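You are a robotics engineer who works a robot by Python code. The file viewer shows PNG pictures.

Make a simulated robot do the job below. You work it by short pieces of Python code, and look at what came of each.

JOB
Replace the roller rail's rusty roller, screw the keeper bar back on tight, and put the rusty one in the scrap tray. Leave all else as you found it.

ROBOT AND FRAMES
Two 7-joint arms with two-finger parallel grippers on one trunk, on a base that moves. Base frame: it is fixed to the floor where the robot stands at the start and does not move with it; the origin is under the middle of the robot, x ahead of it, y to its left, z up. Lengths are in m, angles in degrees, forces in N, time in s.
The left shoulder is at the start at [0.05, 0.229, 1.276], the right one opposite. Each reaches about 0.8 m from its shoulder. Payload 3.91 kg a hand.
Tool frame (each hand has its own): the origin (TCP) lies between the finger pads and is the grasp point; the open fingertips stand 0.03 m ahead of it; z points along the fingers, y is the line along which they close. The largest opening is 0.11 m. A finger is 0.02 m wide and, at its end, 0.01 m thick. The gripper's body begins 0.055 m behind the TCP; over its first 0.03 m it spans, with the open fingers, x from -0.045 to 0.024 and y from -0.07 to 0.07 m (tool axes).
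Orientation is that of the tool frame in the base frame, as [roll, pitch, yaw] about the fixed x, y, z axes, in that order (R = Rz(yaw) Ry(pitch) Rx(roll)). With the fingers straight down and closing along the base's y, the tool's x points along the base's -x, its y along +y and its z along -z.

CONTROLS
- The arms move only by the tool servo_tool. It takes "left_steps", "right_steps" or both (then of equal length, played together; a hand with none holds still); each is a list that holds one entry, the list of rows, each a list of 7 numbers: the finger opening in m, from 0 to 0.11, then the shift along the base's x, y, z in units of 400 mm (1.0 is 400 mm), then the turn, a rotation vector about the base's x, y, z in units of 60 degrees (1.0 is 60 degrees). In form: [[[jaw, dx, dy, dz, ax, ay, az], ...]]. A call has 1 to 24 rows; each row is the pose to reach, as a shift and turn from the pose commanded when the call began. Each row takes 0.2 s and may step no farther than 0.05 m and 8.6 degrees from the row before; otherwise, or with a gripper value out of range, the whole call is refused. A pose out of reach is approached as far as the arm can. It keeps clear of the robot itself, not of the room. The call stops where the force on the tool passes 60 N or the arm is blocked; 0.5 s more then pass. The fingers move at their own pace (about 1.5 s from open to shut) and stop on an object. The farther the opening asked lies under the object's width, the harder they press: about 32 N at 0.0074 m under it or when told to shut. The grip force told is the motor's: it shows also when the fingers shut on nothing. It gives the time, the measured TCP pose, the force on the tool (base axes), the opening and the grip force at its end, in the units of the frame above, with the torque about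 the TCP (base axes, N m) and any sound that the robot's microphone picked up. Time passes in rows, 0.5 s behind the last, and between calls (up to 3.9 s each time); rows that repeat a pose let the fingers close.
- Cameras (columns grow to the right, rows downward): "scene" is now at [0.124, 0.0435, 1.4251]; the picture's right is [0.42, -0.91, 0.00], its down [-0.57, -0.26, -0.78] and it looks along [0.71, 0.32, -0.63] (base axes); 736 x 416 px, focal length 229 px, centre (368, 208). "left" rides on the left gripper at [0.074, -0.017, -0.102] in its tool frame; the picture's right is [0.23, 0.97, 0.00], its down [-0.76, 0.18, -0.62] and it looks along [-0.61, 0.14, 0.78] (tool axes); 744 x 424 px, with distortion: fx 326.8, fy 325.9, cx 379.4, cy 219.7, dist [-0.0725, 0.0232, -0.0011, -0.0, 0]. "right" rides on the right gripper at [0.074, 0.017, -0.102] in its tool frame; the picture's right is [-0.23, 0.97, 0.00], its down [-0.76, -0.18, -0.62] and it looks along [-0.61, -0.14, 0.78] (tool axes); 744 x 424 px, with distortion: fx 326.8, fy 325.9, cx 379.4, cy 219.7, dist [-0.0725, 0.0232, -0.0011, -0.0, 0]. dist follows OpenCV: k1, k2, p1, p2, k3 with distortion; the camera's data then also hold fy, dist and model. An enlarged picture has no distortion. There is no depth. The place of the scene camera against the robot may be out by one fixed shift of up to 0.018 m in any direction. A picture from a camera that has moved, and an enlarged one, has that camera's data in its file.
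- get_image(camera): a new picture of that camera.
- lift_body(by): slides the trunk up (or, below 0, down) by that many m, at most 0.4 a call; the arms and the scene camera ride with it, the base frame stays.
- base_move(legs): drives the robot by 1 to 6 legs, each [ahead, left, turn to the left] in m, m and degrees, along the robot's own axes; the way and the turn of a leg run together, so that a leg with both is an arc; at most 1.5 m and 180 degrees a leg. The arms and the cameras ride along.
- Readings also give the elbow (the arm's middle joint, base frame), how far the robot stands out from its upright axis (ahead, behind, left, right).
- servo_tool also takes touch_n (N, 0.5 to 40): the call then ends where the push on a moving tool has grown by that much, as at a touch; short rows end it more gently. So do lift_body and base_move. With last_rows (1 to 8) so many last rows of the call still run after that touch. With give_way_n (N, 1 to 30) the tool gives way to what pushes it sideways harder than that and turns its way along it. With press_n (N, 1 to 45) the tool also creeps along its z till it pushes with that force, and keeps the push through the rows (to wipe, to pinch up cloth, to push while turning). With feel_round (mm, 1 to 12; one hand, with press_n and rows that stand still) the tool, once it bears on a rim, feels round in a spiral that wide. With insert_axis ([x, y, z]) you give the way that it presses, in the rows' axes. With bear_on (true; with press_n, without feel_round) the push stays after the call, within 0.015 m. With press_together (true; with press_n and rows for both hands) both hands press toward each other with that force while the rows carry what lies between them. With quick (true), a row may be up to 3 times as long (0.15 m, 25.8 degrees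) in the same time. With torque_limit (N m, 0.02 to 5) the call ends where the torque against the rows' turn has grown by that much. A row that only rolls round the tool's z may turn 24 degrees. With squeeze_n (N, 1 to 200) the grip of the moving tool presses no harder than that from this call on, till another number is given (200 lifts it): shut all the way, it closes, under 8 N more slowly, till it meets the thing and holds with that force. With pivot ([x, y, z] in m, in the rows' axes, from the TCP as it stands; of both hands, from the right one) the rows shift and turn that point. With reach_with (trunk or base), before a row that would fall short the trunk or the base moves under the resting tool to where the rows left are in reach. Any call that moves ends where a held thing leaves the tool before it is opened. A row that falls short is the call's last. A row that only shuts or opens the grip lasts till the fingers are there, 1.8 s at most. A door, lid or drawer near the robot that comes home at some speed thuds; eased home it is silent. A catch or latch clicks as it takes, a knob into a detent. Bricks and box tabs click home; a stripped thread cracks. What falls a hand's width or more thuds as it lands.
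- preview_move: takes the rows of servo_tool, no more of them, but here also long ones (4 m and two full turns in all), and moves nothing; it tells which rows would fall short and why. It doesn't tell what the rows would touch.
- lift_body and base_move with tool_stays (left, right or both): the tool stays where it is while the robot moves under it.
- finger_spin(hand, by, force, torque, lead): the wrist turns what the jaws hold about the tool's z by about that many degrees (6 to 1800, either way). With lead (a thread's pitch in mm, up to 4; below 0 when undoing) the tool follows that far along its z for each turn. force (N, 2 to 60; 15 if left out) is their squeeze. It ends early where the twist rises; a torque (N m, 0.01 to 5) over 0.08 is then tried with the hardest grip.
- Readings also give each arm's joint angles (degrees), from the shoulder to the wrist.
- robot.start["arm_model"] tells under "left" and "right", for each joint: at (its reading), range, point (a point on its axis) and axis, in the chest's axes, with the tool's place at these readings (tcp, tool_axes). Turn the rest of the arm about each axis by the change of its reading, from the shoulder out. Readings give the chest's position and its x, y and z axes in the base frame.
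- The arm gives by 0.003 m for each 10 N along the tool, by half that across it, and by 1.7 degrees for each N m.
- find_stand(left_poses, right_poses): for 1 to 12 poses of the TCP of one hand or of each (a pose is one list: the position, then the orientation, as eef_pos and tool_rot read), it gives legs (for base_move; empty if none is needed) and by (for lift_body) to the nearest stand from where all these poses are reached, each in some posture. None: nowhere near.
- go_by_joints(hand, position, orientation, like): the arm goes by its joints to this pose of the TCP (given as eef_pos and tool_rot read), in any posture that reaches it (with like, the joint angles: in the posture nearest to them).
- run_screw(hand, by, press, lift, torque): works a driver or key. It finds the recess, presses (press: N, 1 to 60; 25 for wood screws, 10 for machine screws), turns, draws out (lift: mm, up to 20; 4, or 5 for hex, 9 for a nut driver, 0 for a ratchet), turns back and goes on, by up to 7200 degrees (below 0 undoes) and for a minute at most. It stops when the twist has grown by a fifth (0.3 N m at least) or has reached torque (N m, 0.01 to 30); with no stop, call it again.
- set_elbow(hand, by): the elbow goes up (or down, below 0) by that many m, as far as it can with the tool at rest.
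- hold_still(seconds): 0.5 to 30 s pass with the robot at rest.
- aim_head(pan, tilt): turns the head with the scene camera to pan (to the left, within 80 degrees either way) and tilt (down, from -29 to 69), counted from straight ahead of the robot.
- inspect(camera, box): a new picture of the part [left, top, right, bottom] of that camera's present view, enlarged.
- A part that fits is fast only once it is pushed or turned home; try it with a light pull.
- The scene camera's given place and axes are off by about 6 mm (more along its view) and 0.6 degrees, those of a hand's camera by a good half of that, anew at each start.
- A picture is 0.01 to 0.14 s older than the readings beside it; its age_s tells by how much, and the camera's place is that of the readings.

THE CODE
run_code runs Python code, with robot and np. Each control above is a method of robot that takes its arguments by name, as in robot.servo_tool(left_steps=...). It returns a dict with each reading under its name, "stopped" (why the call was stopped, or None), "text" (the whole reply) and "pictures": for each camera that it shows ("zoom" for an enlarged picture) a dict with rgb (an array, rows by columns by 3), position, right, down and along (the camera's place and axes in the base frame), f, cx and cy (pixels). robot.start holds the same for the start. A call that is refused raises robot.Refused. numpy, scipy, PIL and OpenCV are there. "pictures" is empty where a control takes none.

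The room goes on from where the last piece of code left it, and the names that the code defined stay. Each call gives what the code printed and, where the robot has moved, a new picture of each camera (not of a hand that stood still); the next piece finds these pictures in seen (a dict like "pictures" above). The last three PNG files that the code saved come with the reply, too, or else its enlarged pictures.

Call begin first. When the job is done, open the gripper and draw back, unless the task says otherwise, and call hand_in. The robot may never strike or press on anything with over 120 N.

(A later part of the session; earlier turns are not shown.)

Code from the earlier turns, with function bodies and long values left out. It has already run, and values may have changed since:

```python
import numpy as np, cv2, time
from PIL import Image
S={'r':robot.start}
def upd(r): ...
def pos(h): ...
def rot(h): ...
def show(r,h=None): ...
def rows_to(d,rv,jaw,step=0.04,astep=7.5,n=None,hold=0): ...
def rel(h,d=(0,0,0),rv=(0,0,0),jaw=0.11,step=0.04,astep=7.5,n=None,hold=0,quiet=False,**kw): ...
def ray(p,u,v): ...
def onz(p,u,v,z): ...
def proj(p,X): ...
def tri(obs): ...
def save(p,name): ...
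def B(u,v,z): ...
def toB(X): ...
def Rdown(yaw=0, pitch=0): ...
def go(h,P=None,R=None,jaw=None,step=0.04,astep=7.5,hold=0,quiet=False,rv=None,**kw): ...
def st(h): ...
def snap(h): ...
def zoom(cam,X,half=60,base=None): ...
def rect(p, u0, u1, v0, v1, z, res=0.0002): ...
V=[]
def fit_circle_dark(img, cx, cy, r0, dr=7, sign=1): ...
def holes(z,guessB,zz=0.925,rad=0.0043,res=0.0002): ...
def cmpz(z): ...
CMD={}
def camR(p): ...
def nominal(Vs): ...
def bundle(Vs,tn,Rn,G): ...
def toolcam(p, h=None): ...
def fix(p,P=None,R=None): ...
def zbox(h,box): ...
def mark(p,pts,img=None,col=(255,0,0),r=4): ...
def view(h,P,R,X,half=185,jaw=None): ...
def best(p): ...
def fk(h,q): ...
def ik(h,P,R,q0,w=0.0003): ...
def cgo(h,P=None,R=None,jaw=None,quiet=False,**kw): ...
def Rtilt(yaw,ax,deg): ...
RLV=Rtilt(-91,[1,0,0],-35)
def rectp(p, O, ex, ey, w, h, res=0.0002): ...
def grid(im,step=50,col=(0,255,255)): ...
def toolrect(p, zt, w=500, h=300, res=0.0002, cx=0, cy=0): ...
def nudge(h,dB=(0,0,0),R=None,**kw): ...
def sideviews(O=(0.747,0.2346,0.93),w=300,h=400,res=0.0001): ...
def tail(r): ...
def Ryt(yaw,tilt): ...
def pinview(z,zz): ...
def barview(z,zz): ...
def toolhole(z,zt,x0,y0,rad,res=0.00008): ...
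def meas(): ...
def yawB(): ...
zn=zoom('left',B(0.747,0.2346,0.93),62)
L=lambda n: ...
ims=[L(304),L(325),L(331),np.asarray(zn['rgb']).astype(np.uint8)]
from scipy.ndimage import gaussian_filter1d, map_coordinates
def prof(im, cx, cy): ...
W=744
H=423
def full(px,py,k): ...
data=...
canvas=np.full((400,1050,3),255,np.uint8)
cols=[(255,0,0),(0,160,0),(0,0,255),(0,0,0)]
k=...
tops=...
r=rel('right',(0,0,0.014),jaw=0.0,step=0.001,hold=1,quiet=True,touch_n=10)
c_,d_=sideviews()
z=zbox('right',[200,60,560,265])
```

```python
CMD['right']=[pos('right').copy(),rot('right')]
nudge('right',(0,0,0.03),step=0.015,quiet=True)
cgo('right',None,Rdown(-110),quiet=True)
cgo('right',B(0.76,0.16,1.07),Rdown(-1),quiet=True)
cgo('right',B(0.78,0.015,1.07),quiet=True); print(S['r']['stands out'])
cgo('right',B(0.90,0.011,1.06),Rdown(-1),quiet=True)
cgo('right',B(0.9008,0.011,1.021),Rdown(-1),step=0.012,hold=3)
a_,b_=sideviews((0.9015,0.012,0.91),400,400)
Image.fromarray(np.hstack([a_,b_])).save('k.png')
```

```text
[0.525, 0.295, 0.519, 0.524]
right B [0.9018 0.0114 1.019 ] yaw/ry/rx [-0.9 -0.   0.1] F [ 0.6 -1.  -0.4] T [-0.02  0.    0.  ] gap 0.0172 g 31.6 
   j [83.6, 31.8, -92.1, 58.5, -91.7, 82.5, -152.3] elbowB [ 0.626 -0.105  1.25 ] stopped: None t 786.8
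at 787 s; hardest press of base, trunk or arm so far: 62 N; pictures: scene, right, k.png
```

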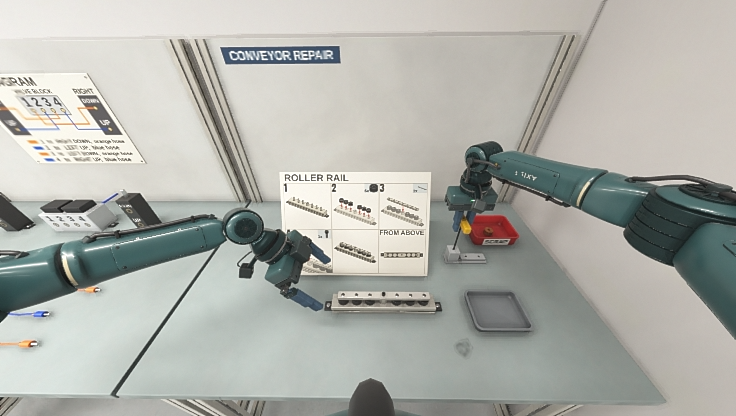

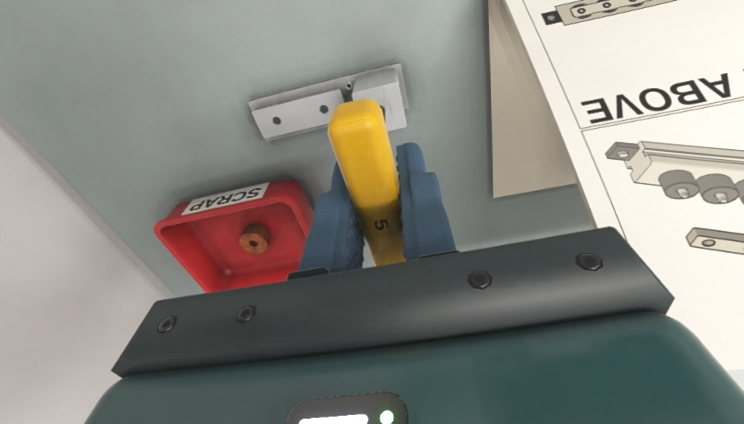

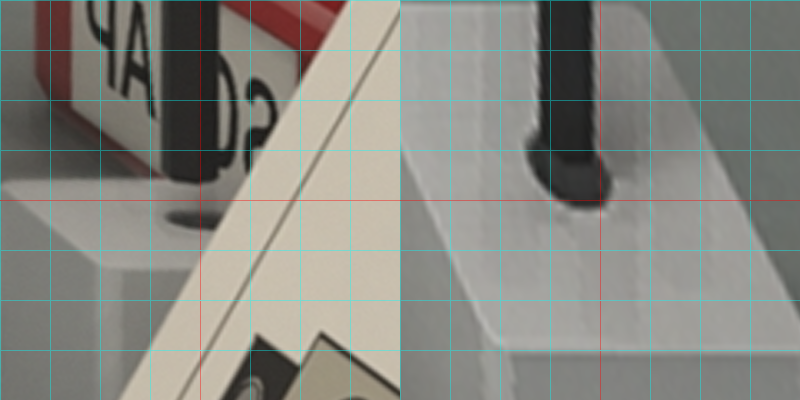

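```python
nudge('right',(0.001,-0.0007,0),hold=2,quiet=True)
r=nudge('right',(0,0,-0.012),step=0.002,touch_n=4)
if not r['stopped']: r=nudge('right',(0,0,-0.027),step=0.005,touch_n=5)
if not r['stopped']: r=nudge('right',(0,0,-0.009),step=0.001,touch_n=3)
print(tail(r))
if pos('right')[2]<0.978:
    cgo('right',jaw=0.05,hold=4,quiet=True)
    nudge('right',(0,0,0.085),step=0.02,hold=1)
```

```text
right B [0.9008 0.0112 1.0084] yaw/ry/rx [-1.  -0.   0.1] F [ 0.7  0.5 -1.2] T [ 0.03 -0.   -0.03] gap 0.0172 g 32.0 
   j [82.5, 31.4, -92.2, 57.5, -92.0, 81.4, -152.8] elbowB [ 0.63  -0.097  1.243] stopped: None t 789.2
right B [0.9003 0.0104 0.9808] yaw/ry/rx [-1.  -0.3  0.2] F [3.1 0.1 0. ] T [ 0.02 -0.23  0.02] gap 0.0172 g 32.4 
   j [80.0, 30.8, -92.7, 56.3, -92.9, 78.4, -153.2] elbowB [ 0.625 -0.102  1.232] stopped: None t 790.8
right B [0.9007 0.0116 0.9748] yaw/ry/rx [-0.9  0.2  0. ] F [ 0.1 -0.8  0.7] T [-0.08 -0.05  0.01] gap 0.0172 g 32.1 
   j [79.3, 29.9, -92.8, 54.6, -92.8, 78.2, -153.9] elbowB [ 0.629 -0.094  1.226] stopped: stopped in row 10 (right hand): the force on the tool changed by as much as was asked; the commanded pose now lies on the row's line, as far along as the tool got t 793.5
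stops so far: 1 | stopped in row 10 (right hand): the force on the tool changed by as much as was asked; the commanded pose now lies on the row's line, as far along as the tool got
right B [0.9003 0.0102 1.0584] yaw/ry/rx [-1.   0.3  0. ] F [-0.4 -0.1 -0.2] T [-0.   -0.01  0.01] gap 0.0503 g 0.1 
   j [87.1, 32.7, -90.8, 60.0, -90.9, 86.9, -151.8] elbowB [ 0.624 -0.107  1.266] stopped: None t 796.5
at 797 s; hardest press of base, trunk or arm so far: 62 N; pictures: scene, right
```

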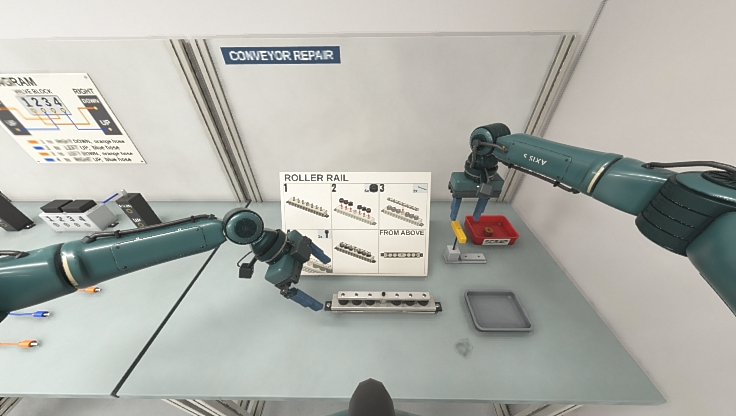

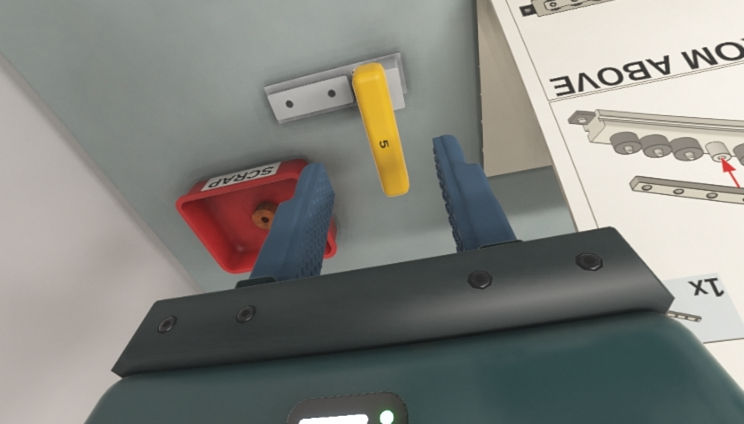

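```python
cgo('left',B(0.72,0.45,1.06),Rdown(-91),quiet=True)
cgo('left',B(0.68,0.53,1.14),Rdown(-60),jaw=0.11)
cgo('right',B(0.82,0.04,1.11),Rdown(-20),quiet=True)
cgo('right',B(0.72,0.13,1.14),Rdown(-20),jaw=0.11,hold=4); print(S['r']['stands out'])
r=upd(robot.hold_still(seconds=3)); print(r['text'][-200:])
z1=zbox('scene',[320,270,450,330]); z2=zbox('scene',[430,205,530,275]); z3=zoom('right',B(0.747,0.2346,0.91),150)
```

```text
left B [0.6788 0.53   1.1433] yaw/ry/rx [-60.4  -0.   -0.1] F [ 0.5 -0.2  0.5] T [0.   0.01 0.03] gap 0.11 g 0.1 
   j [97.9, 65.3, -89.0, 122.7, 97.2, -94.8, -2.4] elbowB [0.504 0.775 1.302] stopped: None t 799.7
right B [0.7203 0.1306 1.1397] yaw/ry/rx [-20.   -0.3  -0.1] F [ 0.7 -0.3  0.2] T [-0.03 -0.04 -0.03] gap 0.1097 g 0.0 
   j [93.8, 40.7, -85.8, 111.0, -85.0, 95.2, -89.5] elbowB [ 0.601 -0.144  1.301] stopped: None t 802.3
[0.463, 0.295, 0.563, 0.476]
tion: [0.2649, 0.3107, 1.2826]
chest axes: [[0.9906, 0.1371, 0.0], [-0.1371, 0.9906, 0.0], [0.0, 0.0, 1.0]]
head pan, tilt: [0.0, 38.1]
hardest press of base, trunk or arm so far: 62 N
stops so far: 1
at 805 s; hardest press of base, trunk or arm so far: 62 N; pictures: scene, right, left, 738_zoom.png, 739_zoom.png, 741_zoom.png
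```

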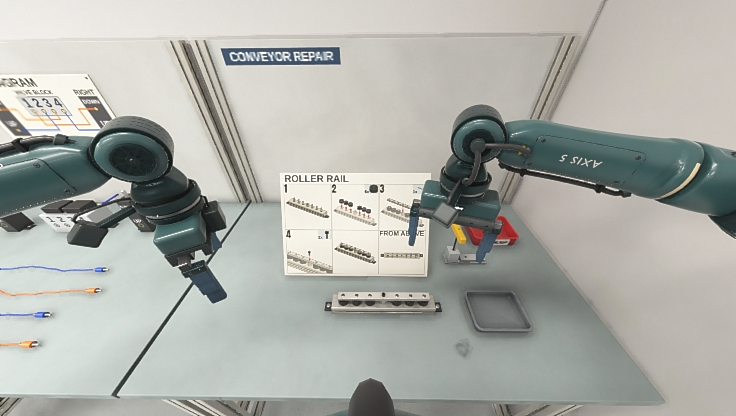

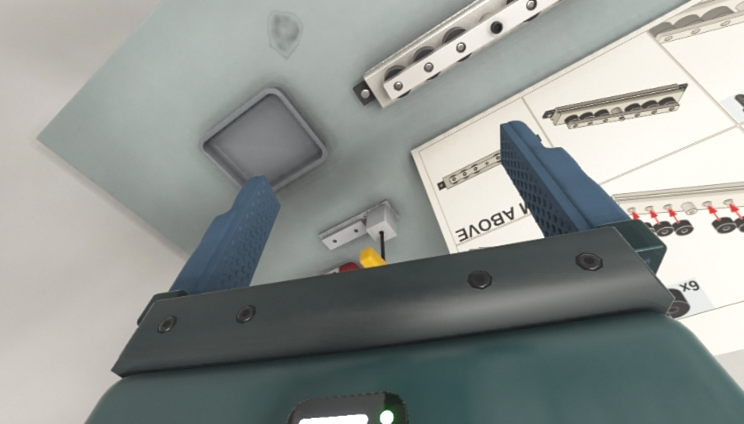

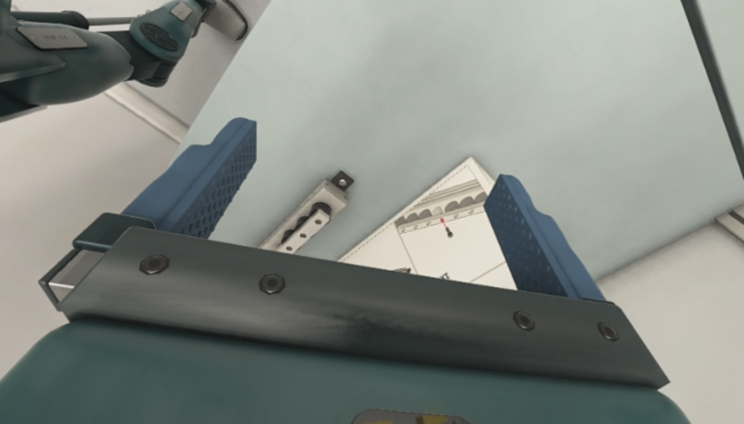

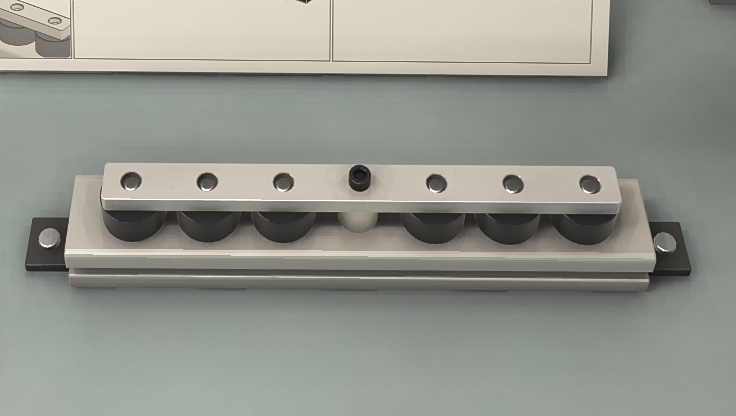

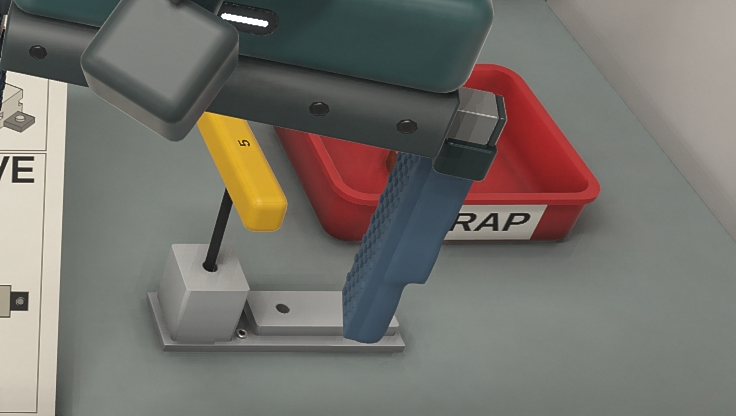

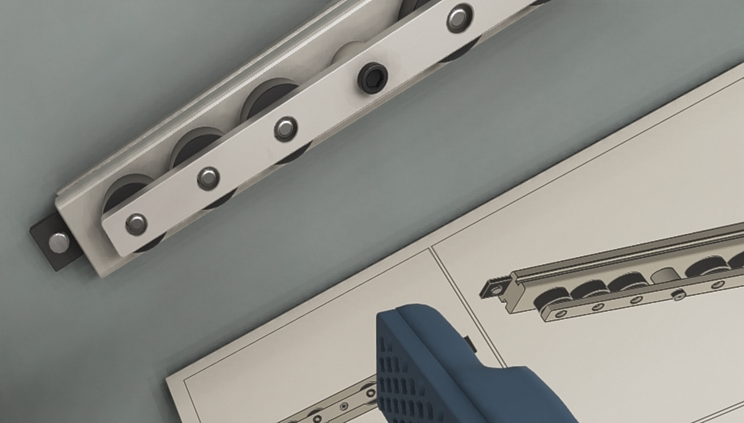

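Request:
hand_in()

```text
Handed in.
```

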